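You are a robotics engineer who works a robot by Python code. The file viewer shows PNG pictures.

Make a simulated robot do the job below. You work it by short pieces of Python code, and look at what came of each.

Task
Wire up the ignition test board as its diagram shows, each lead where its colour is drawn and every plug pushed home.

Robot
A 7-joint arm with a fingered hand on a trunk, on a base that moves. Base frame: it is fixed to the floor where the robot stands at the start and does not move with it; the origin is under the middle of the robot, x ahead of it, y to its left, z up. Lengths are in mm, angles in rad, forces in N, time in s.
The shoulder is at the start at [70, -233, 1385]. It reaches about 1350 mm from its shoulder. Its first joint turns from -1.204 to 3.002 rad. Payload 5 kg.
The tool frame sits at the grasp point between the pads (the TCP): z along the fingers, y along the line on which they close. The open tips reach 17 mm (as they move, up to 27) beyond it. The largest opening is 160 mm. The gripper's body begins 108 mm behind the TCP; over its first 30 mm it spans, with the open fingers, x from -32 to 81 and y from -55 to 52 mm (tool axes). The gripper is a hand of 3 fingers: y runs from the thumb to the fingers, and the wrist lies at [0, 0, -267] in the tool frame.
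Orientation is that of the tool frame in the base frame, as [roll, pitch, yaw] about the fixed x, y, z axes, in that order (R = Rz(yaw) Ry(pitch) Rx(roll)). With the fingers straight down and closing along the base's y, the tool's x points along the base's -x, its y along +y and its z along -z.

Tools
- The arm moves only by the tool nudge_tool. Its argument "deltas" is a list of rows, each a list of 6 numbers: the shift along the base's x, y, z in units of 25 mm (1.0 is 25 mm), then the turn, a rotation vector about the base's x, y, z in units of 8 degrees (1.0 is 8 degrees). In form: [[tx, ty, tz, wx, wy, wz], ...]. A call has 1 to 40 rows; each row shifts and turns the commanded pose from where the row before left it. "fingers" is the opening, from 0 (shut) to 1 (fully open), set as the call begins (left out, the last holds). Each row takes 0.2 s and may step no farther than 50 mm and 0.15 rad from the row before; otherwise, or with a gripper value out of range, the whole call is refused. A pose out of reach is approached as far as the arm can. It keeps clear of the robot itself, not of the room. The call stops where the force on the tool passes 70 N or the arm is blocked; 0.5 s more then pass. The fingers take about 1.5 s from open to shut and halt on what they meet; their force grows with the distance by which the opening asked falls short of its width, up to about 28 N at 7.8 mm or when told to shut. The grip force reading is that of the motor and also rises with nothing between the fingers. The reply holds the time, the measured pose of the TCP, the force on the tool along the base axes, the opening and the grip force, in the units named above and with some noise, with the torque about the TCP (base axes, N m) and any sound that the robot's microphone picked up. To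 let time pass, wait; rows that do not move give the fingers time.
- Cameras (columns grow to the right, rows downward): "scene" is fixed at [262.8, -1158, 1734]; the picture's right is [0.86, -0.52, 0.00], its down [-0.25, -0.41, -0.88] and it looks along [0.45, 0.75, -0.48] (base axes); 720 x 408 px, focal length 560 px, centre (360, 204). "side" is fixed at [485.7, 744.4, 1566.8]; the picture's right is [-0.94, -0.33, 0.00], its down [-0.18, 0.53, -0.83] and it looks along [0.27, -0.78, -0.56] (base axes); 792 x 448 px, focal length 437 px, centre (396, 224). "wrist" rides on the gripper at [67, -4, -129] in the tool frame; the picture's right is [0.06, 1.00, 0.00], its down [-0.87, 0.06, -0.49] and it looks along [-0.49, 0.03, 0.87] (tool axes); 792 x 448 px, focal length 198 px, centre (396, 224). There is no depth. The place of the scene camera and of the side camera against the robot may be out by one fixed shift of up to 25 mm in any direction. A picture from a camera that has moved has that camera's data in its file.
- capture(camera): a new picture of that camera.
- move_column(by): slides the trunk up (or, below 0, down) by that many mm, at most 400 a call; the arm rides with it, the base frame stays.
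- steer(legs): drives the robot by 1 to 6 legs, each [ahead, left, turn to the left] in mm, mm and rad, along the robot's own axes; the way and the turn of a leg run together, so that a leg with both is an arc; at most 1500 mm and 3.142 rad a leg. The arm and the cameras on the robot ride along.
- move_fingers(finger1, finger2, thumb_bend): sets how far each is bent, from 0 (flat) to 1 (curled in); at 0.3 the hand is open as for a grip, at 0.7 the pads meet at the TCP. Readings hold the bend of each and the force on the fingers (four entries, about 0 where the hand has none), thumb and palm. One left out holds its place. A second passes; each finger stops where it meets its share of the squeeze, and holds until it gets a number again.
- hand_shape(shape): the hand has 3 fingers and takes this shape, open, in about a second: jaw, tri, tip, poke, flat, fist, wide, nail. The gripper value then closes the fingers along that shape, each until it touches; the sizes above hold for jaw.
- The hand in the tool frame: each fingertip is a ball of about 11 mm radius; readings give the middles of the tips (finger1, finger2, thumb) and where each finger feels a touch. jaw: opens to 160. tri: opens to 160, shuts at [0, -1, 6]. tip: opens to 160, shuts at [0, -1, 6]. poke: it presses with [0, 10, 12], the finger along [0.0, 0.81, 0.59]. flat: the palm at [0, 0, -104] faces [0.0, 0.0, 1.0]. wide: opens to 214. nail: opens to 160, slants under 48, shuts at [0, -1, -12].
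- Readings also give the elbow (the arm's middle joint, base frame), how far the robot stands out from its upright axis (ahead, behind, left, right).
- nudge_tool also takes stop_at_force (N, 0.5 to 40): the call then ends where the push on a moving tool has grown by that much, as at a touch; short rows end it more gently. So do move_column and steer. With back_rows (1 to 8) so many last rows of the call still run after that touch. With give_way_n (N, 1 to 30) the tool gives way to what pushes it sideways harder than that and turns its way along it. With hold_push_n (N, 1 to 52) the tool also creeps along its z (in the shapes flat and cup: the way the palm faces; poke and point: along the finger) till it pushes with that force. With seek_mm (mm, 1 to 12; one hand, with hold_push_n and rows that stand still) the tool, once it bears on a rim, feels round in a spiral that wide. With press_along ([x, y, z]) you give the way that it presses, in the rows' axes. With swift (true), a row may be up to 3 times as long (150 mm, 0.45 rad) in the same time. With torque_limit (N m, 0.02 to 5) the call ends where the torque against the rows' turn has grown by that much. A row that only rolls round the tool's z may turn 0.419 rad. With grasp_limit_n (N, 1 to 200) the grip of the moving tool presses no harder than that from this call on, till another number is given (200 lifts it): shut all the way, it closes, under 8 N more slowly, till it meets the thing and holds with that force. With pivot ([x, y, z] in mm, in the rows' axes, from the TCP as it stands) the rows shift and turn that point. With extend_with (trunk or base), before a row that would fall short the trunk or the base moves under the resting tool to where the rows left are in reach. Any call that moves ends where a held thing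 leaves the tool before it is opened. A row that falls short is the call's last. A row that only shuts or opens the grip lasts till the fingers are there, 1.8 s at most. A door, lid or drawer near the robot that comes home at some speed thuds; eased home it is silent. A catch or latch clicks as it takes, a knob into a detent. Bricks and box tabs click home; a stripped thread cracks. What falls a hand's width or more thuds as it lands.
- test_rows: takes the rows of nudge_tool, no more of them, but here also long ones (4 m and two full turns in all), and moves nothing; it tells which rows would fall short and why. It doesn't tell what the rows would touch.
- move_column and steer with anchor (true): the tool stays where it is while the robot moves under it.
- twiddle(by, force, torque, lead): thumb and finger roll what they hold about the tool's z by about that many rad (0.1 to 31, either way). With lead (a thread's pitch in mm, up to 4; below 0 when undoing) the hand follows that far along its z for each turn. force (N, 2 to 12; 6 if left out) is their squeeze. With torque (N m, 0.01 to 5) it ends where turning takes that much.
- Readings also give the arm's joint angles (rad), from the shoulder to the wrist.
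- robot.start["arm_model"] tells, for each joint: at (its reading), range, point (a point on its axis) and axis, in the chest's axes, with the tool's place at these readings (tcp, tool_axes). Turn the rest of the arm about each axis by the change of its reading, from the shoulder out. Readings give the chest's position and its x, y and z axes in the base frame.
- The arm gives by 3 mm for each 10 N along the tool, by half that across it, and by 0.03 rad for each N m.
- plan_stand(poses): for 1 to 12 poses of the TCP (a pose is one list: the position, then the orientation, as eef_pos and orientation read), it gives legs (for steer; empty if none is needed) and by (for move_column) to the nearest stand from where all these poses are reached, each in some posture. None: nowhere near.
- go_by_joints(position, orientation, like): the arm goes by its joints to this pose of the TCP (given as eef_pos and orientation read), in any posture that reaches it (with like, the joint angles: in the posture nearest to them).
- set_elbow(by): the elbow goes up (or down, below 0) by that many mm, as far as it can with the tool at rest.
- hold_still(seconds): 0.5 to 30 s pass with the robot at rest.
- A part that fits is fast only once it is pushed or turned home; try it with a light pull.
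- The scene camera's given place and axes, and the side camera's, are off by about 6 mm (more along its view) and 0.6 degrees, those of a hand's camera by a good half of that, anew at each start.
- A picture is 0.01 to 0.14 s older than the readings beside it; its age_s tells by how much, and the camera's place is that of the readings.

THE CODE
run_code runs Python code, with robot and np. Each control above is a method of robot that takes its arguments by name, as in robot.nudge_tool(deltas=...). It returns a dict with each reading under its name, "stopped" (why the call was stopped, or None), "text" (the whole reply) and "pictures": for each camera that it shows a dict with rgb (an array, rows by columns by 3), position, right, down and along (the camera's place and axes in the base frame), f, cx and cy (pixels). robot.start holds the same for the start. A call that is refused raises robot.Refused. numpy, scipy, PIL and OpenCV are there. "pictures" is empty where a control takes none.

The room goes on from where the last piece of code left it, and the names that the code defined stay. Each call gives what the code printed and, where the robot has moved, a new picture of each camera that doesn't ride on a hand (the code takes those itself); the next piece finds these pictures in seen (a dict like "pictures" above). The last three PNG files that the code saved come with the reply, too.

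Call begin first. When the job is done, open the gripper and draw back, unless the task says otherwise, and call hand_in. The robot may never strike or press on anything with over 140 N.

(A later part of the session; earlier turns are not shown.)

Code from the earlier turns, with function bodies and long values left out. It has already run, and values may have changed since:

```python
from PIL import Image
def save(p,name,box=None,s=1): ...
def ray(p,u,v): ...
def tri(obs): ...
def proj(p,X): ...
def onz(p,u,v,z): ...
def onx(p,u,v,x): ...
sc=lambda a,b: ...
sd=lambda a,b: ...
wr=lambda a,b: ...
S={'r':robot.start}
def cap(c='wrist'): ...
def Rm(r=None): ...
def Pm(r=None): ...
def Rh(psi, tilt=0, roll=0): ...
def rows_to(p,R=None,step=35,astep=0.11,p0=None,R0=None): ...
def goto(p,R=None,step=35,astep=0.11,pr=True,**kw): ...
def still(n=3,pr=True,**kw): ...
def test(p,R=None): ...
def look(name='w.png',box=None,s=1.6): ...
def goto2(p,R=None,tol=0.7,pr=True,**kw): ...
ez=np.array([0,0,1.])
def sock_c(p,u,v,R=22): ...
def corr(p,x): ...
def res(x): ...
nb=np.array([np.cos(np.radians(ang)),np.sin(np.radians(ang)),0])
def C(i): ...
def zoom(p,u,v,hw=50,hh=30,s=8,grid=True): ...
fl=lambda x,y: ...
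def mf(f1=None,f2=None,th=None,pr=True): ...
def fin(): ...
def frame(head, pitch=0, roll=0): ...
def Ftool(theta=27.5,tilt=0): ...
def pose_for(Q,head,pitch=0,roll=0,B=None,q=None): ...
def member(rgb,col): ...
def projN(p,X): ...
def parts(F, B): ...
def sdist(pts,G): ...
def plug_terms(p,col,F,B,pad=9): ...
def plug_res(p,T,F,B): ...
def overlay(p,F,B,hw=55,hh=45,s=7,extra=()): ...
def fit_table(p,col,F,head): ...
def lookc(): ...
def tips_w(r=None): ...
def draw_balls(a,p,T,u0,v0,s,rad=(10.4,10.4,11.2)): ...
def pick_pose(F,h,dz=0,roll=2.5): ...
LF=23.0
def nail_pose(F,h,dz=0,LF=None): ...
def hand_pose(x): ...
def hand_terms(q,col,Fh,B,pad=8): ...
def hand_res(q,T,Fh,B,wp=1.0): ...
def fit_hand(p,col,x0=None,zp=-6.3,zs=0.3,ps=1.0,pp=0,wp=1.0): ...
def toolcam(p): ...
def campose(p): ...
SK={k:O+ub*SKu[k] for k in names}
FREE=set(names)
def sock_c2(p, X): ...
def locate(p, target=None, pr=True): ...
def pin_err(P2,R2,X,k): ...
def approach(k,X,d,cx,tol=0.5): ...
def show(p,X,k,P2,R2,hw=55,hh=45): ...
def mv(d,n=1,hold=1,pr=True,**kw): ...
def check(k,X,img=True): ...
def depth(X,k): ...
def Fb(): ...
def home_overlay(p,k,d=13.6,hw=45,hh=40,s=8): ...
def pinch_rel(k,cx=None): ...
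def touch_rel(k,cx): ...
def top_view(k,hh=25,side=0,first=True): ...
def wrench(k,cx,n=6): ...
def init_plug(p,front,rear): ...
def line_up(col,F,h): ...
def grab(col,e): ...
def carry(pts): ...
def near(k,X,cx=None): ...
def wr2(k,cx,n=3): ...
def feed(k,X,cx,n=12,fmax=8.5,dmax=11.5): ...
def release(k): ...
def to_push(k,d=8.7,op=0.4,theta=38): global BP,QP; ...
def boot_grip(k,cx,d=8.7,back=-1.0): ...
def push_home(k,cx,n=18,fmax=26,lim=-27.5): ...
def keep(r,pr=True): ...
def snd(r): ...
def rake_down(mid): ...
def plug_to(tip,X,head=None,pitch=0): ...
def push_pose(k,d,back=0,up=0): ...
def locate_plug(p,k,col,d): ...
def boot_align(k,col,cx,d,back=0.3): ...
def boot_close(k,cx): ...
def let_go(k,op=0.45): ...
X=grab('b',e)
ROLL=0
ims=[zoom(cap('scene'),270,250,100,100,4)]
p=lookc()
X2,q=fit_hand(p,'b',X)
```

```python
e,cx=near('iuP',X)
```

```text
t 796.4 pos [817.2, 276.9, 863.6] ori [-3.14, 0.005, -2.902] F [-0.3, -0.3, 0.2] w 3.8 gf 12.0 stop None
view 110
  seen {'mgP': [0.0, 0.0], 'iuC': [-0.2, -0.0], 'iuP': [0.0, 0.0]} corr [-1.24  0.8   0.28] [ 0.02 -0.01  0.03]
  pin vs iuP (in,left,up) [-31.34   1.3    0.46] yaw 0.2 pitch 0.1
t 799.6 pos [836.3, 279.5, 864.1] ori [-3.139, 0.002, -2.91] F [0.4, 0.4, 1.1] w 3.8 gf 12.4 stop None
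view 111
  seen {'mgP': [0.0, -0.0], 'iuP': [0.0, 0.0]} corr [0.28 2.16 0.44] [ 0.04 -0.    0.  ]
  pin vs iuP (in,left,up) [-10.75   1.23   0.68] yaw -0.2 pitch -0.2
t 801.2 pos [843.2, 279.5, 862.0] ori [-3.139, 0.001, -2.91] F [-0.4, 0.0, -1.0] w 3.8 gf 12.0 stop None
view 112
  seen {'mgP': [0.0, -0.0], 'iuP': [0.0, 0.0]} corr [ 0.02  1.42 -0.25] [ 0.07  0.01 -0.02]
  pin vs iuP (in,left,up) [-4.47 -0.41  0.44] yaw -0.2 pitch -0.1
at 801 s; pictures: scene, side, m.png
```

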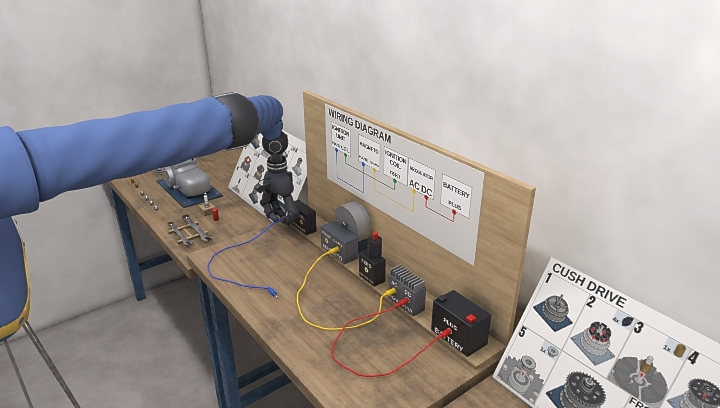

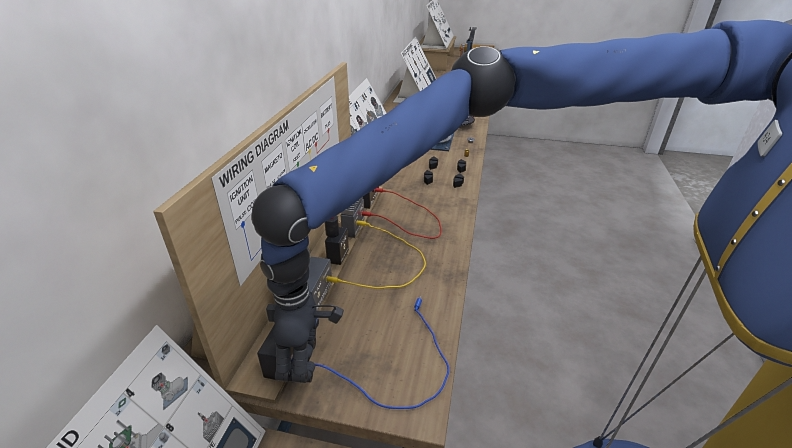

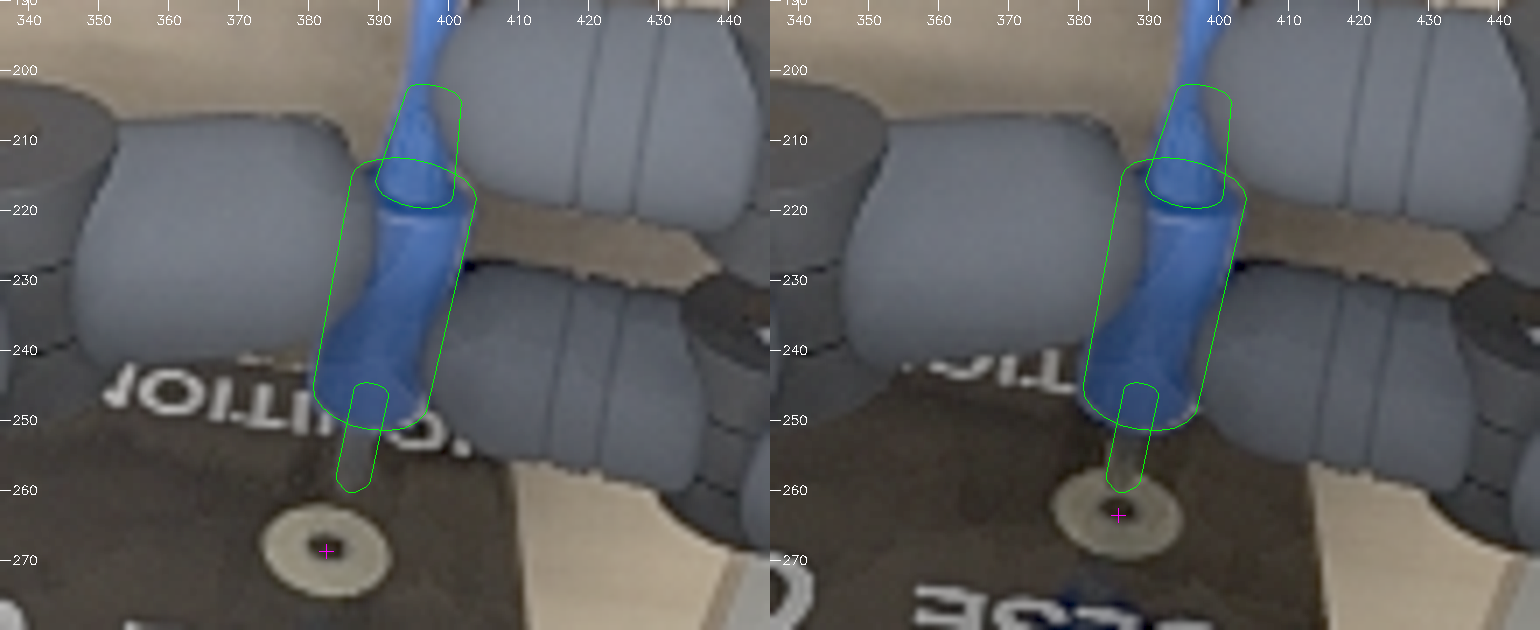

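```python
mv([3,0.3,-0.5],2,0,pr=False)
e=feed('iuP',X,cx,fmax=7)
```

```text
d [-0.69 -1.02  0.65] F [-0.2   0.04 -0.16] M [-2.62 -1.06 15.04] [2.7, 5.5, 0.0, 0.1, 9.6, 0.0] [-13.4, 3.4, -9.2]
  d [-0.51 -0.34 -0.41] F [-0.43  0.32 -0.1 ] M [ 23.   -23.37   4.9 ] [2.6, 5.8, 0.0, 0.1, 9.5, 0.1] [-13.8, 2.6, -8.8]
  d [ 3.06  0.14 -0.4 ] F [-1.94  0.76  0.49] M [-16.47 -14.7   11.89] [2.4, 6.6, 0.0, 0.0, 9.7, 0.1] [-14.0, 3.4, -8.6]
  d [3.38 1.2  0.09] F [-2.57  0.43 -0.08] M [1.01 0.24 3.25] [2.8, 5.8, 0.0, 0.0, 9.5, 0.0] [-13.9, 3.4, -9.3]
  d [ 4.06  0.94 -0.61] F [-4.54 -0.22  0.55] M [-3.15 -0.15 10.47] [2.9, 5.6, 0.0, 0.0, 10.0, 0.1] [-14.5, 2.6, -10.0]
  d [ 6.04  0.61 -0.31] F [-2.6  -0.19  0.44] M [-9.71 12.06 18.93] [2.6, 5.6, 0.0, 0.0, 10.0, 0.1] [-13.6, 3.1, -9.9]
  d [ 8.28  1.66 -0.61] F [-4.29 -0.3   0.65] M [  1.58 -18.72  -5.35] [2.9, 5.2, 0.1, 0.1, 10.5, 0.1] [-13.6, 3.6, -10.5]
  d [ 8.67  1.61 -0.81] F [-8.05 -0.84  0.79] M [0.06 2.59 1.09] [3.2, 5.3, 0.1, 0.0, 10.8, 0.0] [-14.3, 2.7, -9.5]
view 113
  seen {'mgP': [0.0, 0.0]} corr [ 0.55  0.66 -0.36] [0.02 0.01 0.05]
  pin vs iuP (in,left,up) [ 8.74 -0.12 -0.9 ] yaw -0.2 pitch 0.1
at 817 s; pictures: scene, side, m.png
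```

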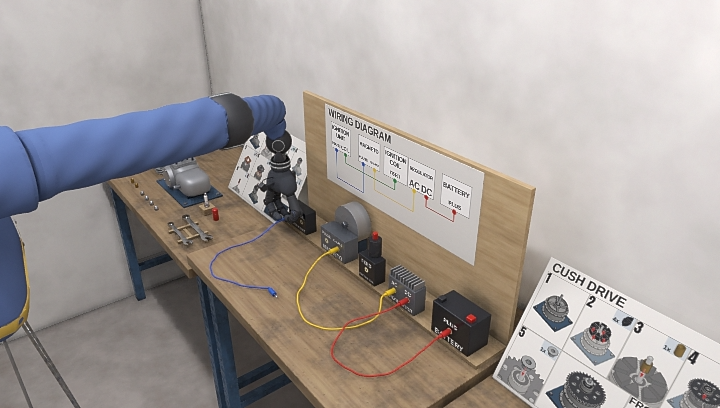

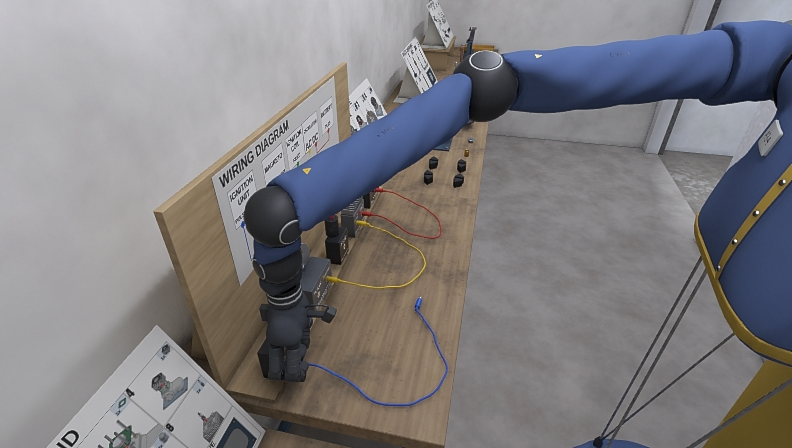

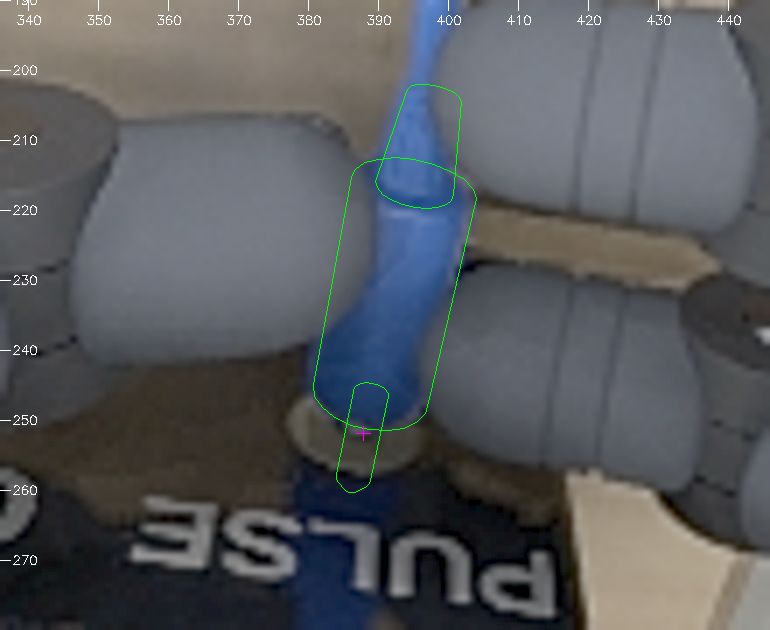

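```python
def release(k):
    r=mv([-2,0,0],2,2); print(Fb())
    r=still(4,fingers=0.2); print(Fb())
    r=mv([-9,0,0],2,2); fin()
    p=lookc(); a=home_overlay(p,k,8.3)
    mv([-10,0,45],4,0); return a
FREE.discard('iuP'); PR=0
a=release('iuP'); Image.fromarray((255*(a/255.)**0.7).astype(np.uint8)).save('s.png')
cx=to_push('iuP',op=0.38)
cx=boot_align('iuP','b',cx,8.3)
```

```text
t 818.2 pos [855.5, 281.2, 862.0] ori [-3.139, 0.002, -2.91] F [-1.5, -0.2, 0.6] w 3.8 gf 12.1 stop None
[-1.74  0.27  0.84]
t 820.0 pos [855.3, 281.3, 861.5] ori [-3.139, 0.001, -2.91] F [-1.1, -0.1, 0.0] w 31.2 gf 0.1 stop None
[-0.41  0.08  0.19]
t 820.9 pos [847.2, 278.9, 861.2] ori [-3.139, 0.002, -2.91] F [0.1, 0.2, 0.8] w 31.2 gf 0.0 stop None
  bend [0.67, 0.67, 0.52] tips [[15.3, 25.9, -11.7], [-15.2, 27.6, -12.7], [0.0, -27.8, -12.2]] ff [0.0, 0.0, 0.0, 0.0, 0.1, 0.1] gf 0.0 F [-0.25, 0.19, -0.13] {}
view 114
t 822.2 pos [837.8, 277.4, 906.9] ori [-3.14, 0.004, -2.91] F [-0.3, -0.7, 0.1] w 31.2 gf 0.1 stop None
t 830.1 pos [832.6, 274.9, 913.3] ori [-2.59, 0.594, -2.189] F [1.1, -0.3, 0.9] w 61.3 gf 0.1 stop None
view 115
  seen {'mgP': [0.0, -0.0], 'iuC': [-0.0, 0.0]} corr [ 0.31 -0.01  0.6 ] [ 0.02 -0.01 -0.01]
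[[-73.96  20.39  13.52]
 [-57.92  37.9   31.96]
 [-29.28 -37.27  59.95]]
t 832.1 pos [836.4, 274.2, 869.0] ori [-2.59, 0.591, -2.191] F [0.9, 0.4, -0.9] w 61.3 gf 0.1 stop None
view 116
  plug corr [0.46 0.87 0.12] 6.1
pinch [-38.15   1.66  -0.34] [-0.04  0.35 -0.09]
view 117
  plug corr [0.5  1.63 0.6 ] 9.9
pinch [-39.6   -0.28   0.38] [-0.13  0.24 -0.47]
  bend [0.55, 0.55, 0.55] tips [[15.1, 41.8, 6.7], [-14.9, 40.6, 5.1], [-0.2, -43.3, 5.4]] ff [0.0, 0.1, 0.1, 0.0, 0.0, 0.0] gf 0.0 F [-0.16, 0.22, -0.47] {}
at 833 s; pictures: scene, side, s.png, w.png, m.png
```

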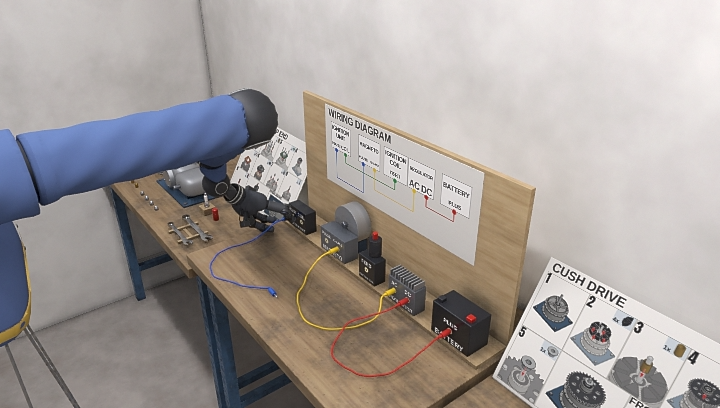

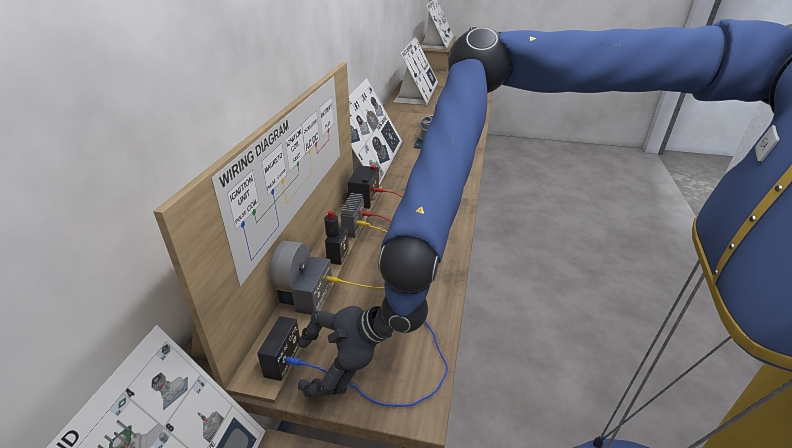

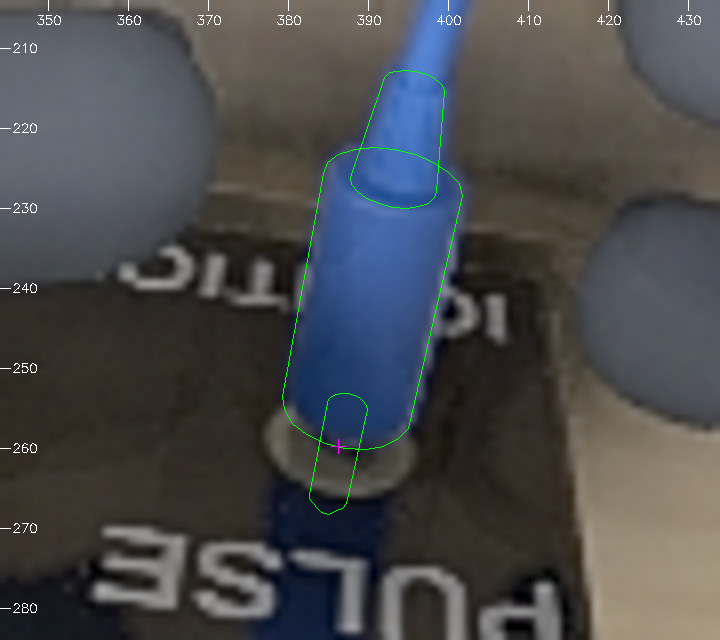

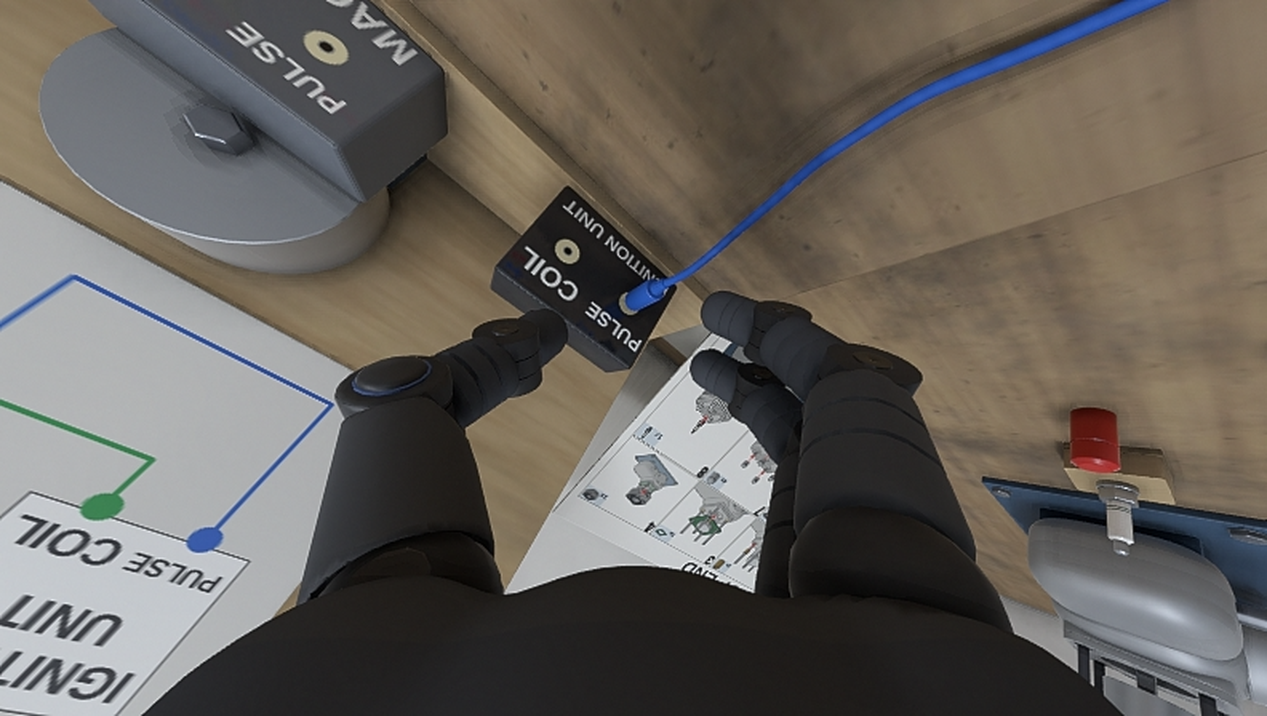

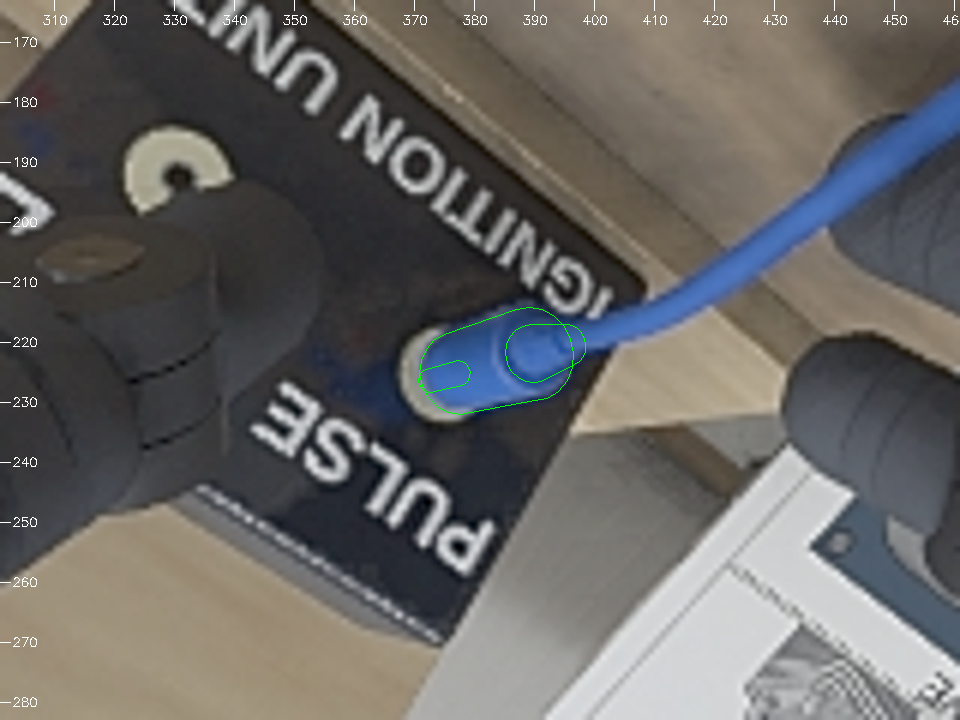

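```python
import inspect
if boot_close('iuP',cx):
    push_home('iuP',cx,n=22,fmax=21)
```

```text
[ 0.07 -0.19  0.04] [0.0, 2.0, 0.0, 0.0, 4.3, 0.0] [None, [-39.9, 4.5, -0.1], [-42.5, -4.6, -1.7]]
[ 1.56 -0.56  0.82] [0.1, 11.2, 0.0, 0.1, 18.3, 0.0] [None, [-38.6, 4.1, 0.8], [-44.4, -4.8, -2.4]]
  pinch [-39.97  -0.49   0.61] F [ 2.43 -0.64  0.45] M [ 2.58 32.77] 11.2 18.4 28.0 [[-40.4, 5.3, 0.2], [-44.2, -4.7, -2.1]]
  pinch [-39.55  -0.34   1.61] F [-1.23 -1.58  1.27] M [67.08 75.64] 12.2 21.9 28.4 [[-39.8, 5.2, 1.1], [-43.3, -4.7, -0.6]]
  pinch [-38.72   0.89   1.9 ] F [-4.17 -1.1   0.42] M [11.82 87.81] 13.3 22.8 28.3 [[-38.6, 6.5, 1.1], [-42.9, -3.9, -1.6]]
  pinch [-38.36   0.55   1.88] F [-5.97  0.31  0.06] M [-21.6   43.32] 15.0 22.6 28.0 [[-38.8, 7.5, 1.8], [-42.2, -3.4, -0.9]]
  pinch [-38.07   0.42   1.78] F [-7.12  0.77  0.06] M [12.33 27.  ] 15.6 23.8 27.7 [[-37.6, 7.0, 2.0], [-43.1, -3.5, -0.7]]
  pinch [-36.18  -0.59   0.98] F [-10.44  -0.23   0.46] M [22.11 54.51] 16.1 25.7 28.0 [[-36.2, 6.1, 0.7], [-41.3, -3.9, -1.0]]
  pinch [-36.5   -0.64   2.48] F [-14.29  -0.35   0.64] M [-2.17 85.62] 16.6 27.2 28.5 [[-36.8, 5.8, 2.2], [-42.4, -4.5, 0.3]]
  pinch [-35.93  -0.9    1.48] F [-15.45   0.58   0.64] M [ 9.15 79.21] 17.7 27.3 28.6 [[-36.9, 6.4, 0.4], [-40.6, -4.9, -1.7]]
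  ** t 850.7 heard: snap
  pinch [-32.11  -0.94   0.79] F [-10.73   0.68   0.68] M [16.2  46.33] 17.7 26.7 27.7 [[-33.0, 6.7, 0.6], [-37.3, -4.6, -1.6]]
  pinch [-31.98  -0.77   1.  ] F [-12.08   0.23   0.55] M [16.84 94.73] 17.8 27.5 28.2 [[-32.0, 7.0, -0.4], [-37.7, -3.5, -1.8]]
  pinch [-31.73  -1.88   1.97] F [-16.02   0.91   0.69] M [11.97 64.42] 18.6 27.1 27.9 [[-31.2, 5.8, 0.3], [-38.0, -5.3, -1.0]]
  pinch [-30.64  -2.9    2.46] F [-18.51   0.84   1.15] M [-9.41 78.4 ] 19.3 27.9 27.9 [[-30.0, 4.6, 1.7], [-36.3, -5.8, -0.4]]
  pinch [-30.13  -4.45   2.07] F [-21.87   1.6    1.27] M [ 2.12 70.92] 21.5 28.0 27.6 [[-30.5, 3.9, 0.7], [-36.0, -8.5, -1.5]]
at 857 s; pictures: scene, side
```

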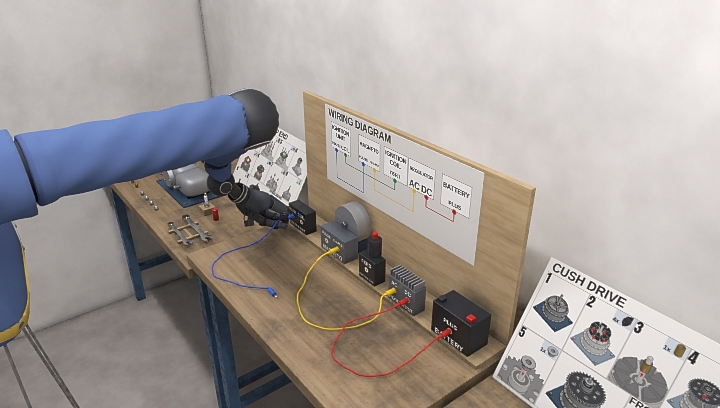

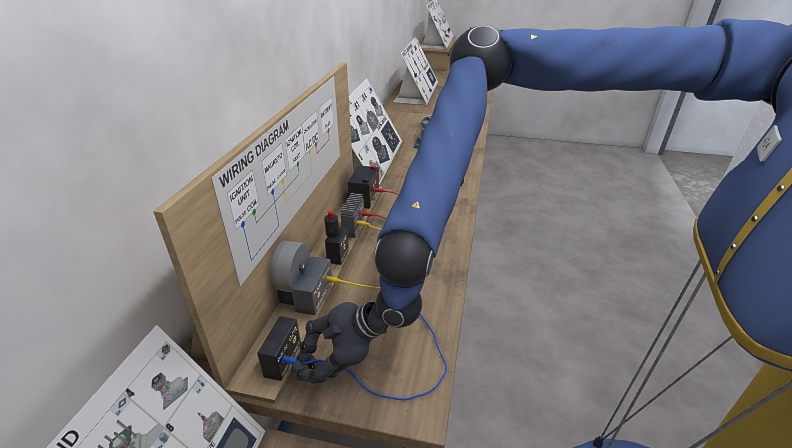

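```python
let_go('iuP')
```

```text
t 858.3 pos [845.5, 269.0, 869.8] ori [-2.593, 0.593, -2.183] F [-6.1, 0.8, -0.4] w 0.1 gf 27.9 stop None
[-6.48  2.14  1.01]
[-0.17  0.55  0.26]
[0.09 0.2  0.04]
  bend [0.52, 0.52, 0.52] tips [[14.7, 45.9, 6.1], [-15.4, 45.7, 5.9], [-0.1, -48.5, 4.9]] ff [0.0, 0.1, 0.0, 0.0, 0.0, 0.0] gf 0.0 F [0.07, 0.21, 0.04] {}
view 118
t 864.4 pos [829.7, 269.3, 891.1] ori [-2.581, 0.595, -2.19] F [-0.3, -0.8, -0.2] w 71.3 gf 0.0 stop None
view 119
t 866.4 pos [804.9, 265.9, 925.9] ori [-2.583, 0.596, -2.189] F [0.3, 0.9, -1.2] w 71.3 gf 0.1 stop None
view 120
at 866 s; pictures: scene, side, w.png, m.png
```

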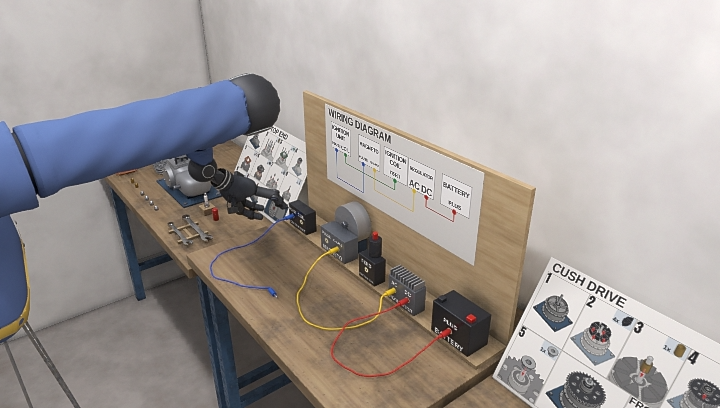

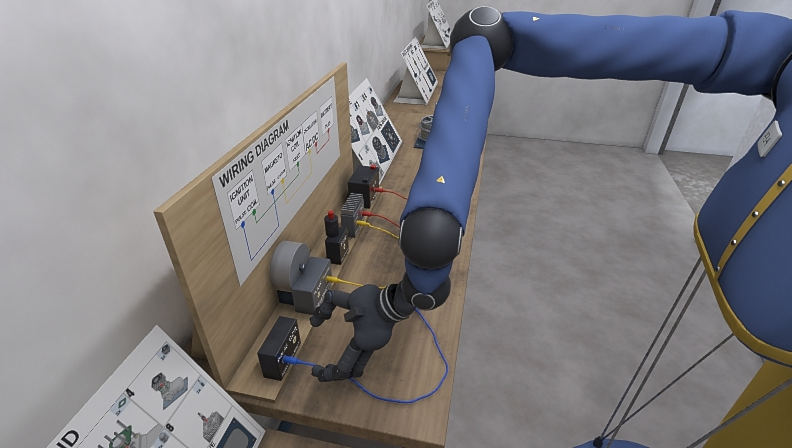

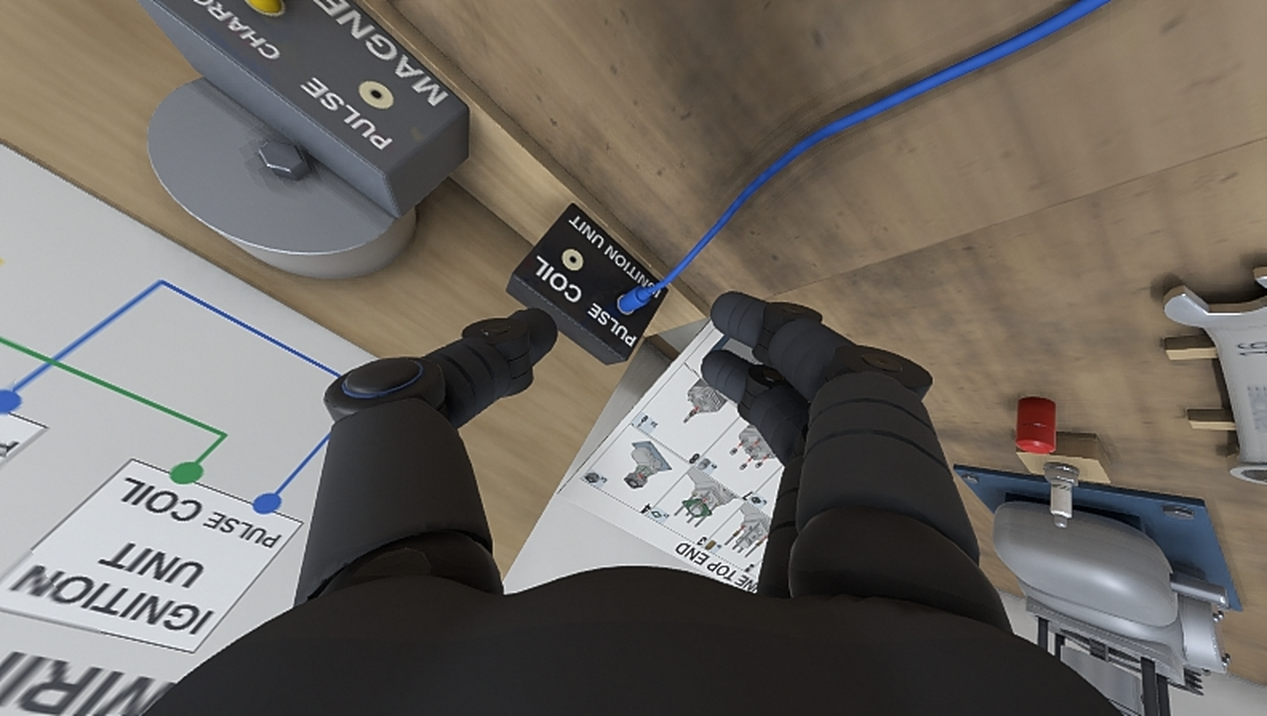

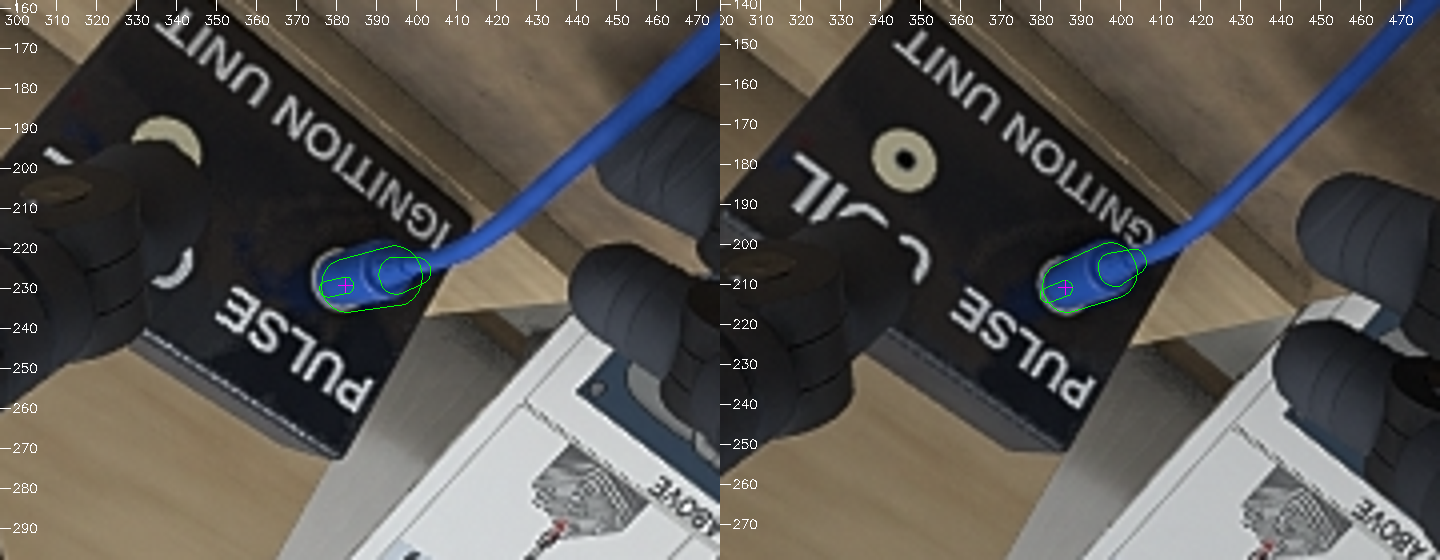

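```python
print(FREE,ROLL,PR)
goto(Pm()+np.array([-40,0,50]),None)
goto(np.array([720,120,980.]),Rh(-20))
keep(robot.hand_shape(shape='nail')); still(4,False,fingers=0.17)
test(np.array([690,10,900.]),Rh(-75))
test(np.array([690,10,825.]),Rh(-90))
print(S['r']['text'])
```

```text
{'mgP', 'feed', 'iuC'} 0 0
t 868.1 pos [764.2, 268.7, 976.4] ori [-2.584, 0.591, -2.191] F [-1.3, -0.1, 0.8] w 71.4 gf 0.1 stop None
t 871.6 pos [720.3, 118.6, 980.9] ori [3.14, -0.005, 2.792] F [-0.1, 0.1, 0.5] w 71.4 gf 0.0 stop None
t 872.5 pos [720.2, 118.9, 981.0] ori [3.139, -0.004, 2.793] F [0.3, 0.6, 0.1] w 158.5 gf 0.1 stop None
every row is in reach
fingertips at the last pose, as now bent (base frame): [[710.0, 31.0, 912.0], [718.0, 2.0, 912.0], [665.0, 3.0, 913.0]]
every row is in reach
fingertips at the last pose, as now bent (base frame): [[715.0, 25.0, 837.0], [715.0, -5.0, 837.0], [665.0, 10.0, 838.0]]
time_s: 875.7
eef_pos: [720.2, 118.9, 980.9]
orientation: [3.139, -0.004, 2.793]
ft_force: [0.3, -0.1, 0.0]
mean force: [0.08, -0.13, 0.07]
wrist_torque: [-0.01, 0.0, -0.02]
width: 28.1
grasp_force: 0.1
shape: nail
bend: [0.68, 0.69, 0.54]
finger forces: [0.0, 0.0, 0.0, 0.1, 0.1, 0.1]
fingertips: [[14.7, 24.6, -12.2], [-14.0, 23.7, -12.2], [0.2, -25.7, -12.9]]
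joint angles: [1.789, 0.131, -1.958, 1.677, -1.192, 0.175, 1.887]
elbow: [618.8, -273.3, 1490.1]
joints allow a turn about the tool's z of: [1.222, -5.061]
trunk travel left (down, up): [-774.0, 166.0]
robot x, y, heading: [-3.4, 1.5, 0.005]
stands out: [777.0, 280.0, 280.0, 353.0]
chest position: [6.3, -1.8, 1383.5]
chest axes: [[1.0, 0.0, -0.0051], [0.0, 1.0, 0.0016], [0.0051, -0.0016, 1.0]]
at 876 s; pictures: scene, side
```

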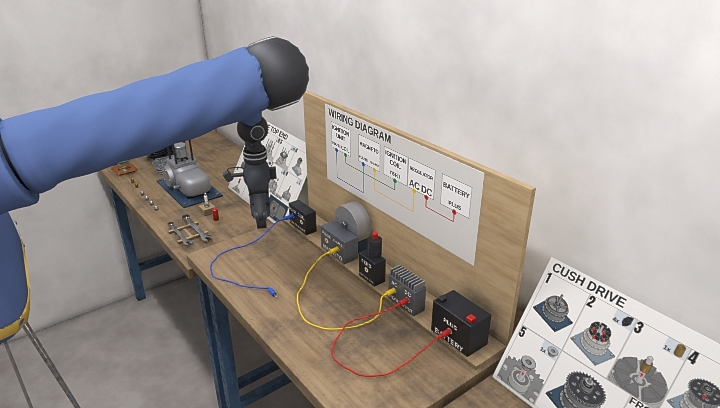

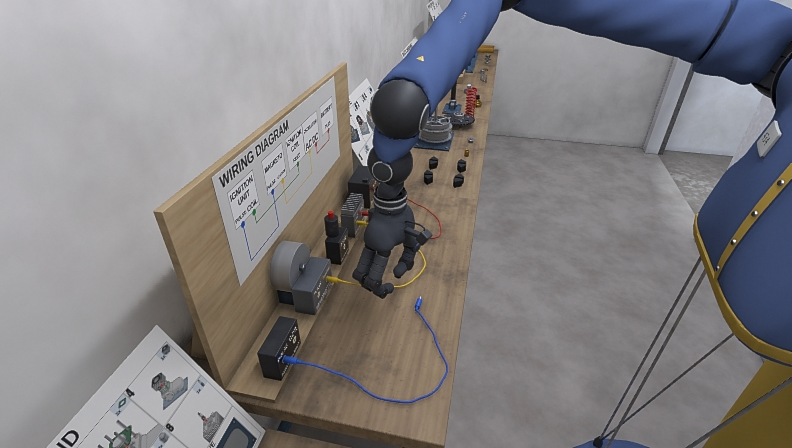

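```python
goto(np.array([690,20,960.]),Rh(-70)); goto2(np.array([690,15,895.]),Rh(-70),tol=2); still(2,False)
print(S['r']['joint angles'])
p=lookc(); save(p,'w.png',None,1.6)
```

```text
t 877.8 pos [692.2, 20.0, 958.7] ori [-3.14, -0.003, 1.923] F [-0.6, -0.4, 0.3] w 28.0 gf 0.0 stop None
t 880.4 pos [690.8, 16.4, 896.6] ori [3.141, -0.001, 1.922] F [-0.6, 0.1, 0.4] w 28.0 gf 0.0 stop None
[1.632, 0.316, -1.943, 1.808, -1.216, -0.03, 2.697]
view 121
at 881 s; pictures: scene, side, w.png
```

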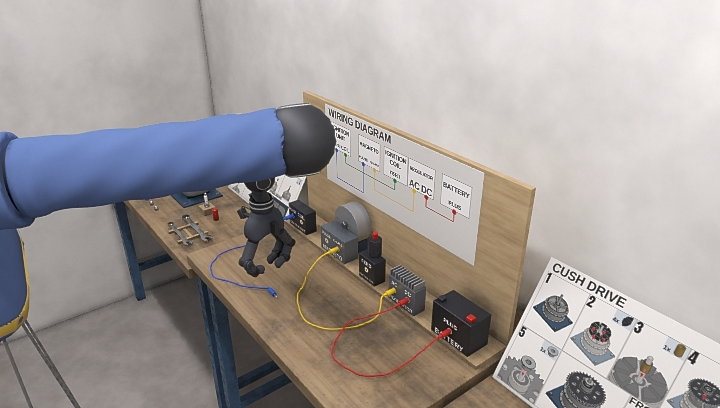

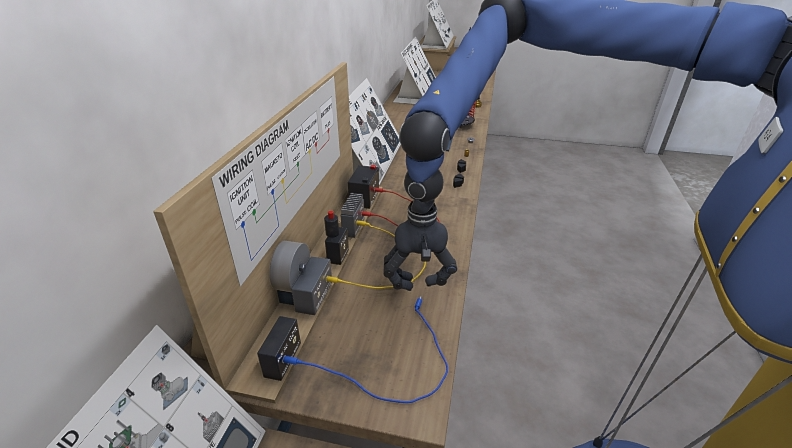

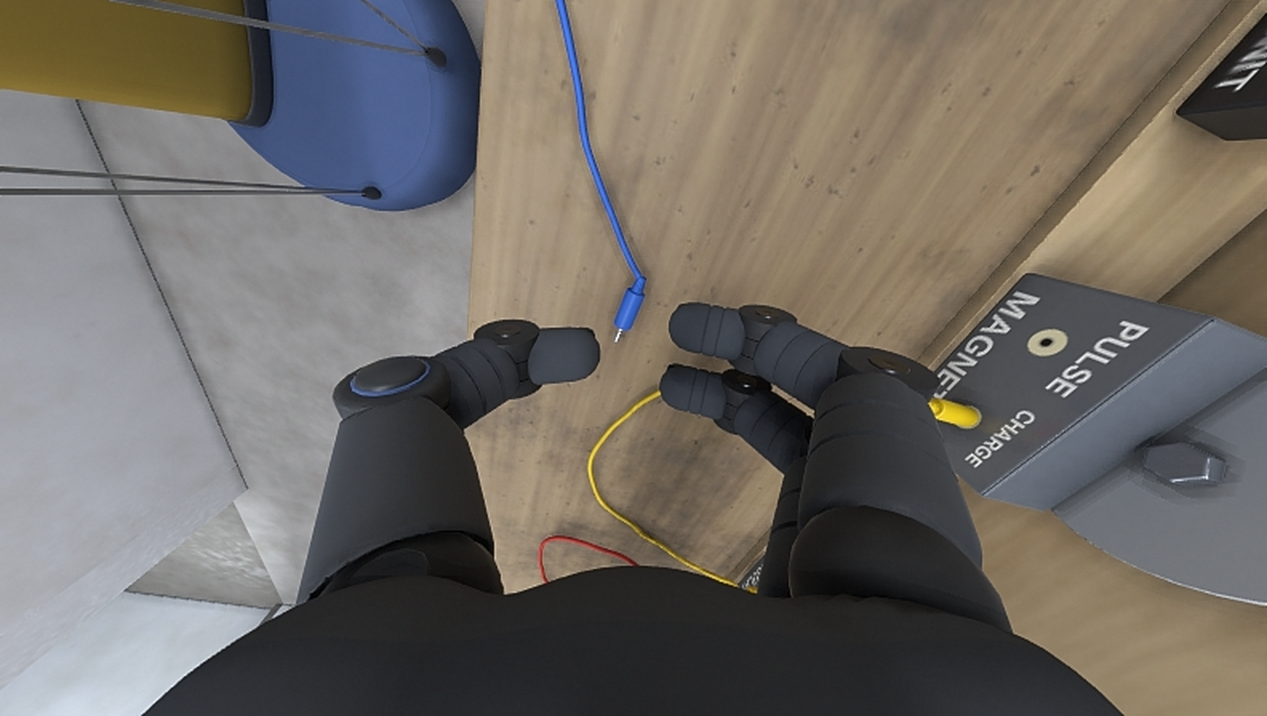

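```python
F,h=init_plug(p,(622,327),(635,292)); print(F,h)
F,h=fit_table(p,'b',F,h)
Image.fromarray(overlay(p,F,frame(h),extra=tips_w())).save('m.png')
p_,R_=nail_pose(F,h,0); test(p_,R_)
print(LF, S['r']['text'])
```

```text
[692.61  -6.   825.5 ] -85.66790050423748
fit b [692.5   -5.64 -87.81] cost 1.3
every row is in reach
fingertips at the last pose, as now bent (base frame): [[715.0, 33.0, 832.0], [716.0, 3.0, 832.0], [665.0, 16.0, 833.0]]
23.0 time_s: 880.9
eef_pos: [690.8, 16.4, 896.3]
orientation: [3.141, -0.001, 1.922]
ft_force: [-0.7, -0.1, 0.4]
mean force: [0.05, 0.14, -0.11]
wrist_torque: [-0.02, -0.02, 0.01]
width: 28.0
grasp_force: 0.0
shape: nail
bend: [0.68, 0.69, 0.54]
finger forces: [0.0, 0.0, 0.0, 0.0, 0.0, 0.0]
fingertips: [[14.7, 24.6, -12.2], [-14.0, 23.7, -12.2], [0.2, -25.7, -12.9]]
joint angles: [1.632, 0.316, -1.943, 1.808, -1.216, -0.03, 2.697]
elbow: [613.9, -372.9, 1410.4]
joints allow a turn about the tool's z of: [0.349, -5.934]
trunk travel left (down, up): [-779.0, 161.0]
robot x, y, heading: [-3.4, 1.5, 0.005]
stands out: [780.0, 280.0, 280.0, 461.0]
chest position: [7.2, -4.0, 1389.3]
chest axes: [[1.0, 0.0, -0.0051], [0.0, 1.0, 0.0024], [0.0051, -0.0024, 1.0]]
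at 881 s; pictures: scene, side, m.png
```

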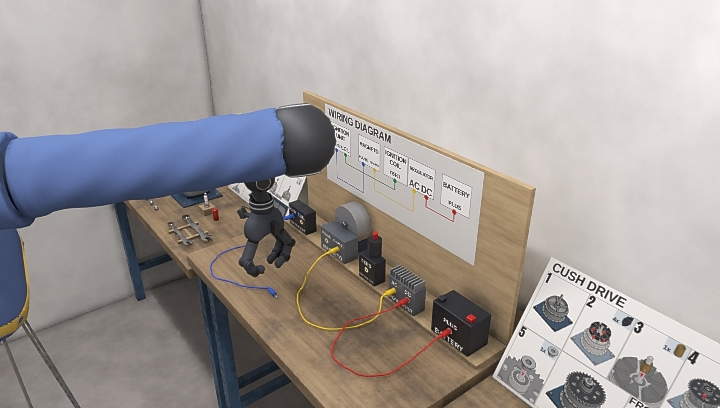

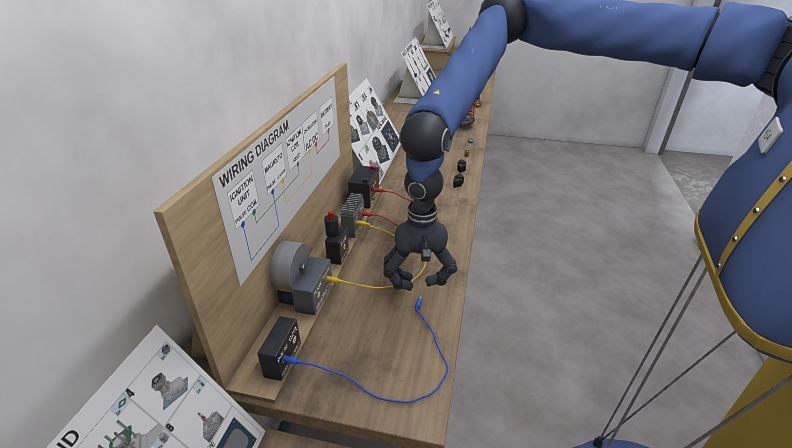

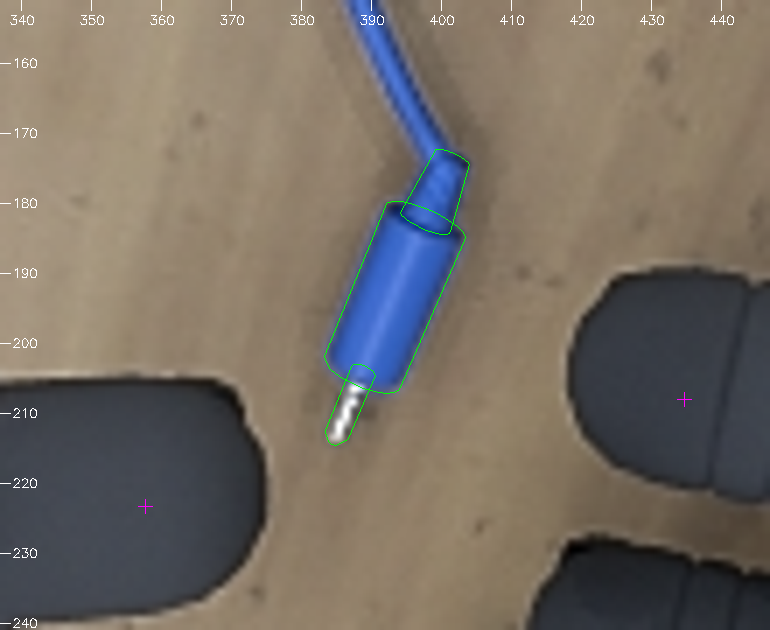

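```python
F,h,e=line_up('b',F,h); print(S['r']['joint angles'])
```

```text
t 883.6 pos [693.4, 17.5, 848.5] ori [3.14, 0.004, 1.615] F [-0.5, 0.2, -0.1] w 28.0 gf 0.1 stop None
view 122
fit b [693.13  -6.22 -87.61] cost 1.0
t 885.1 pos [692.9, 16.5, 826.4] ori [3.137, -0.002, 1.615] F [-0.7, -0.2, -0.2] w 28.0 gf 0.1 stop None
view 123
fit b [691.34  -7.29 -87.91] cost 1.0
err tool [ 0.64 -1.02 -0.63]
  bend [0.68, 0.69, 0.54] tips [[14.7, 24.6, -12.2], [-14.0, 23.7, -12.2], [0.2, -25.7, -12.9]] ff [0.0, 0.0, 0.0, 0.0, 0.0, 0.1] gf 0.1 F [0.1, -0.13, 0.29] {}
[1.515, 0.307, -1.944, 1.728, -1.19, -0.122, 2.936]
at 886 s; pictures: scene, side, m.png
```

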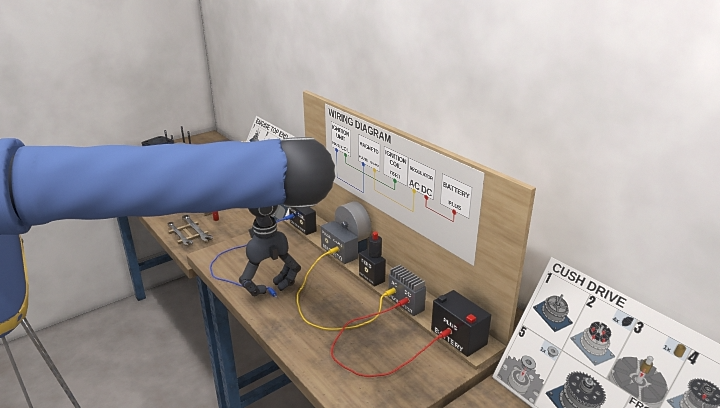

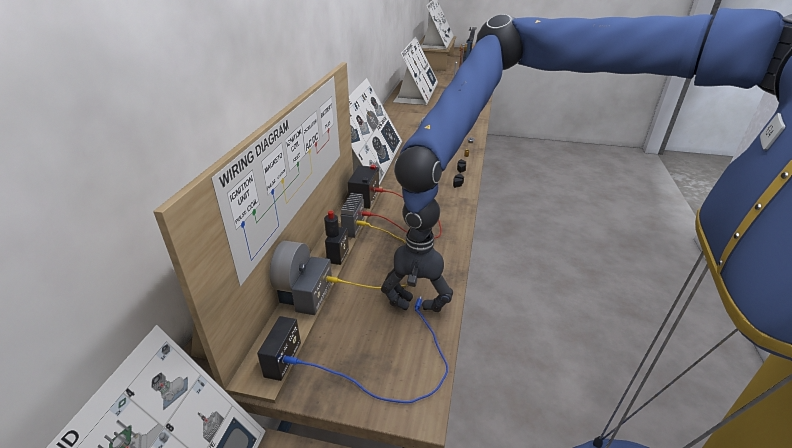

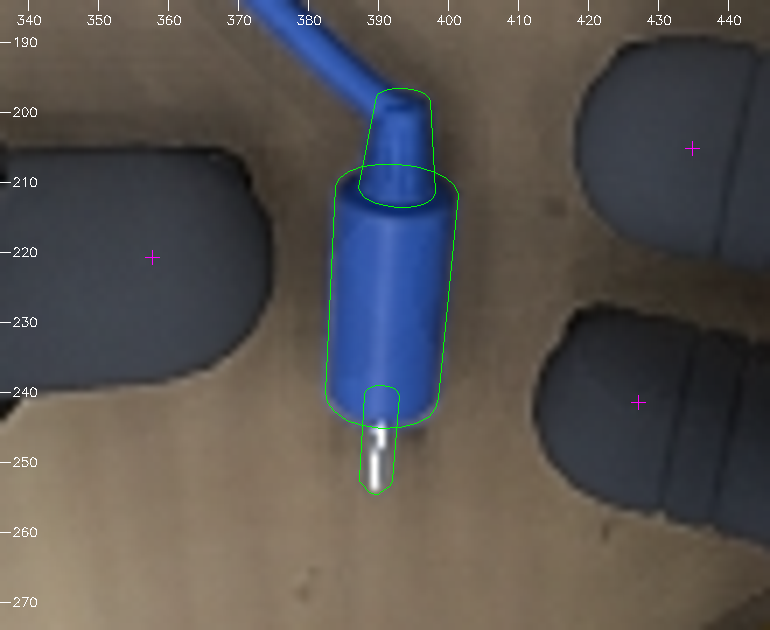

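```python
X=grab('b',e)
```

```text
t 888.6 pos [692.8, 17.8, 818.8] ori [3.137, -0.002, 1.615] F [-0.1, -0.1, 1.6] w 27.7 gf 0.0 stop stopped in row 10: the force on the tool changed by as much as was asked; the commanded pose now lies on the row's line, as far along as the tool got
  bend [0.68, 0.68, 0.54] tips [[14.7, 24.6, -12.2], [-14.0, 23.7, -12.2], [-0.1, -24.8, -12.8]] ff [0.0, 0.1, 0.1, 0.0, 1.0, 0.0] gf 0.0 F [-0.1, -0.1, 1.6] {'touch': [None, None, [0.4, -25.3, -1.0]]}
t 889.7 pos [693.2, 17.4, 818.6] ori [3.137, -0.002, 1.615] F [0.7, 0.4, 3.1] w 28.0 gf 0.1 stop None
  bend [0.69, 0.68, 0.53] tips [[14.7, 24.6, -12.2], [-14.0, 23.7, -12.2], [-0.1, -26.0, -13.3]] ff [0.3, 1.2, 0.0, 0.0, 2.2, 0.0] gf 0.1 F [-0.17, 0.34, 2.65] {'touch': [[12.1, 16.6, -1.6], [-17.6, 18.4, -0.8], [-0.5, -25.9, -2.3]]}
view 124
t 891.4 pos [693.6, 17.3, 817.9] ori [3.137, -0.002, 1.617] F [-0.7, 0.9, 3.5] w 5.7 gf 6.0 stop None
  bend [0.74, 0.74, 0.59] tips [[15.6, 11.3, -12.5], [-15.0, 11.7, -12.7], [0.3, -17.2, -14.1]] ff [1.6, 3.3, 0.0, 0.0, 4.8, 0.1] gf 6.0 F [-0.11, 0.12, 3.05] {'touch': [[12.6, 4.2, -8.4], [-13.4, 5.3, -6.9], [-0.8, -8.7, -8.1]]}
t 892.7 pos [693.4, 17.3, 832.0] ori [3.137, -0.002, 1.617] F [0.5, 0.3, -0.1] w 4.2 gf 3.9 stop None
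  bend [0.74, 0.74, 0.59] tips [[14.8, 10.4, -12.4], [-15.3, 11.1, -11.0], [0.5, -17.0, -12.8]] ff [1.7, 2.2, 0.1, 0.0, 4.0, 0.1] gf 3.9 F [0.15, -0.42, 0.31] {'touch': [[10.9, 2.6, -9.1], [-14.5, 3.5, -8.7], [-0.6, -8.4, -9.1]]}
t 893.8 pos [693.4, 17.1, 832.0] ori [3.137, -0.002, 1.615] F [-0.2, 0.2, -0.7] w 3.5 gf 8.2 stop None
  bend [0.74, 0.74, 0.59] tips [[14.8, 10.4, -12.4], [-15.0, 11.5, -12.2], [-0.1, -15.2, -13.0]] ff [2.9, 4.2, 0.0, 0.0, 7.1, 0.1] gf 8.2 F [-0.1, -0.01, -0.05] {'touch': [[10.7, 2.6, -7.9], [-14.0, 2.9, -10.3], [-1.0, -7.4, -9.6]]}
view 125
in hand [-24.5   -4.46  -6.21  -7.79  -0.31] tip [-37.98  -6.31  -6.14] cost 5.2
at 894 s; pictures: scene, side, m.png
```

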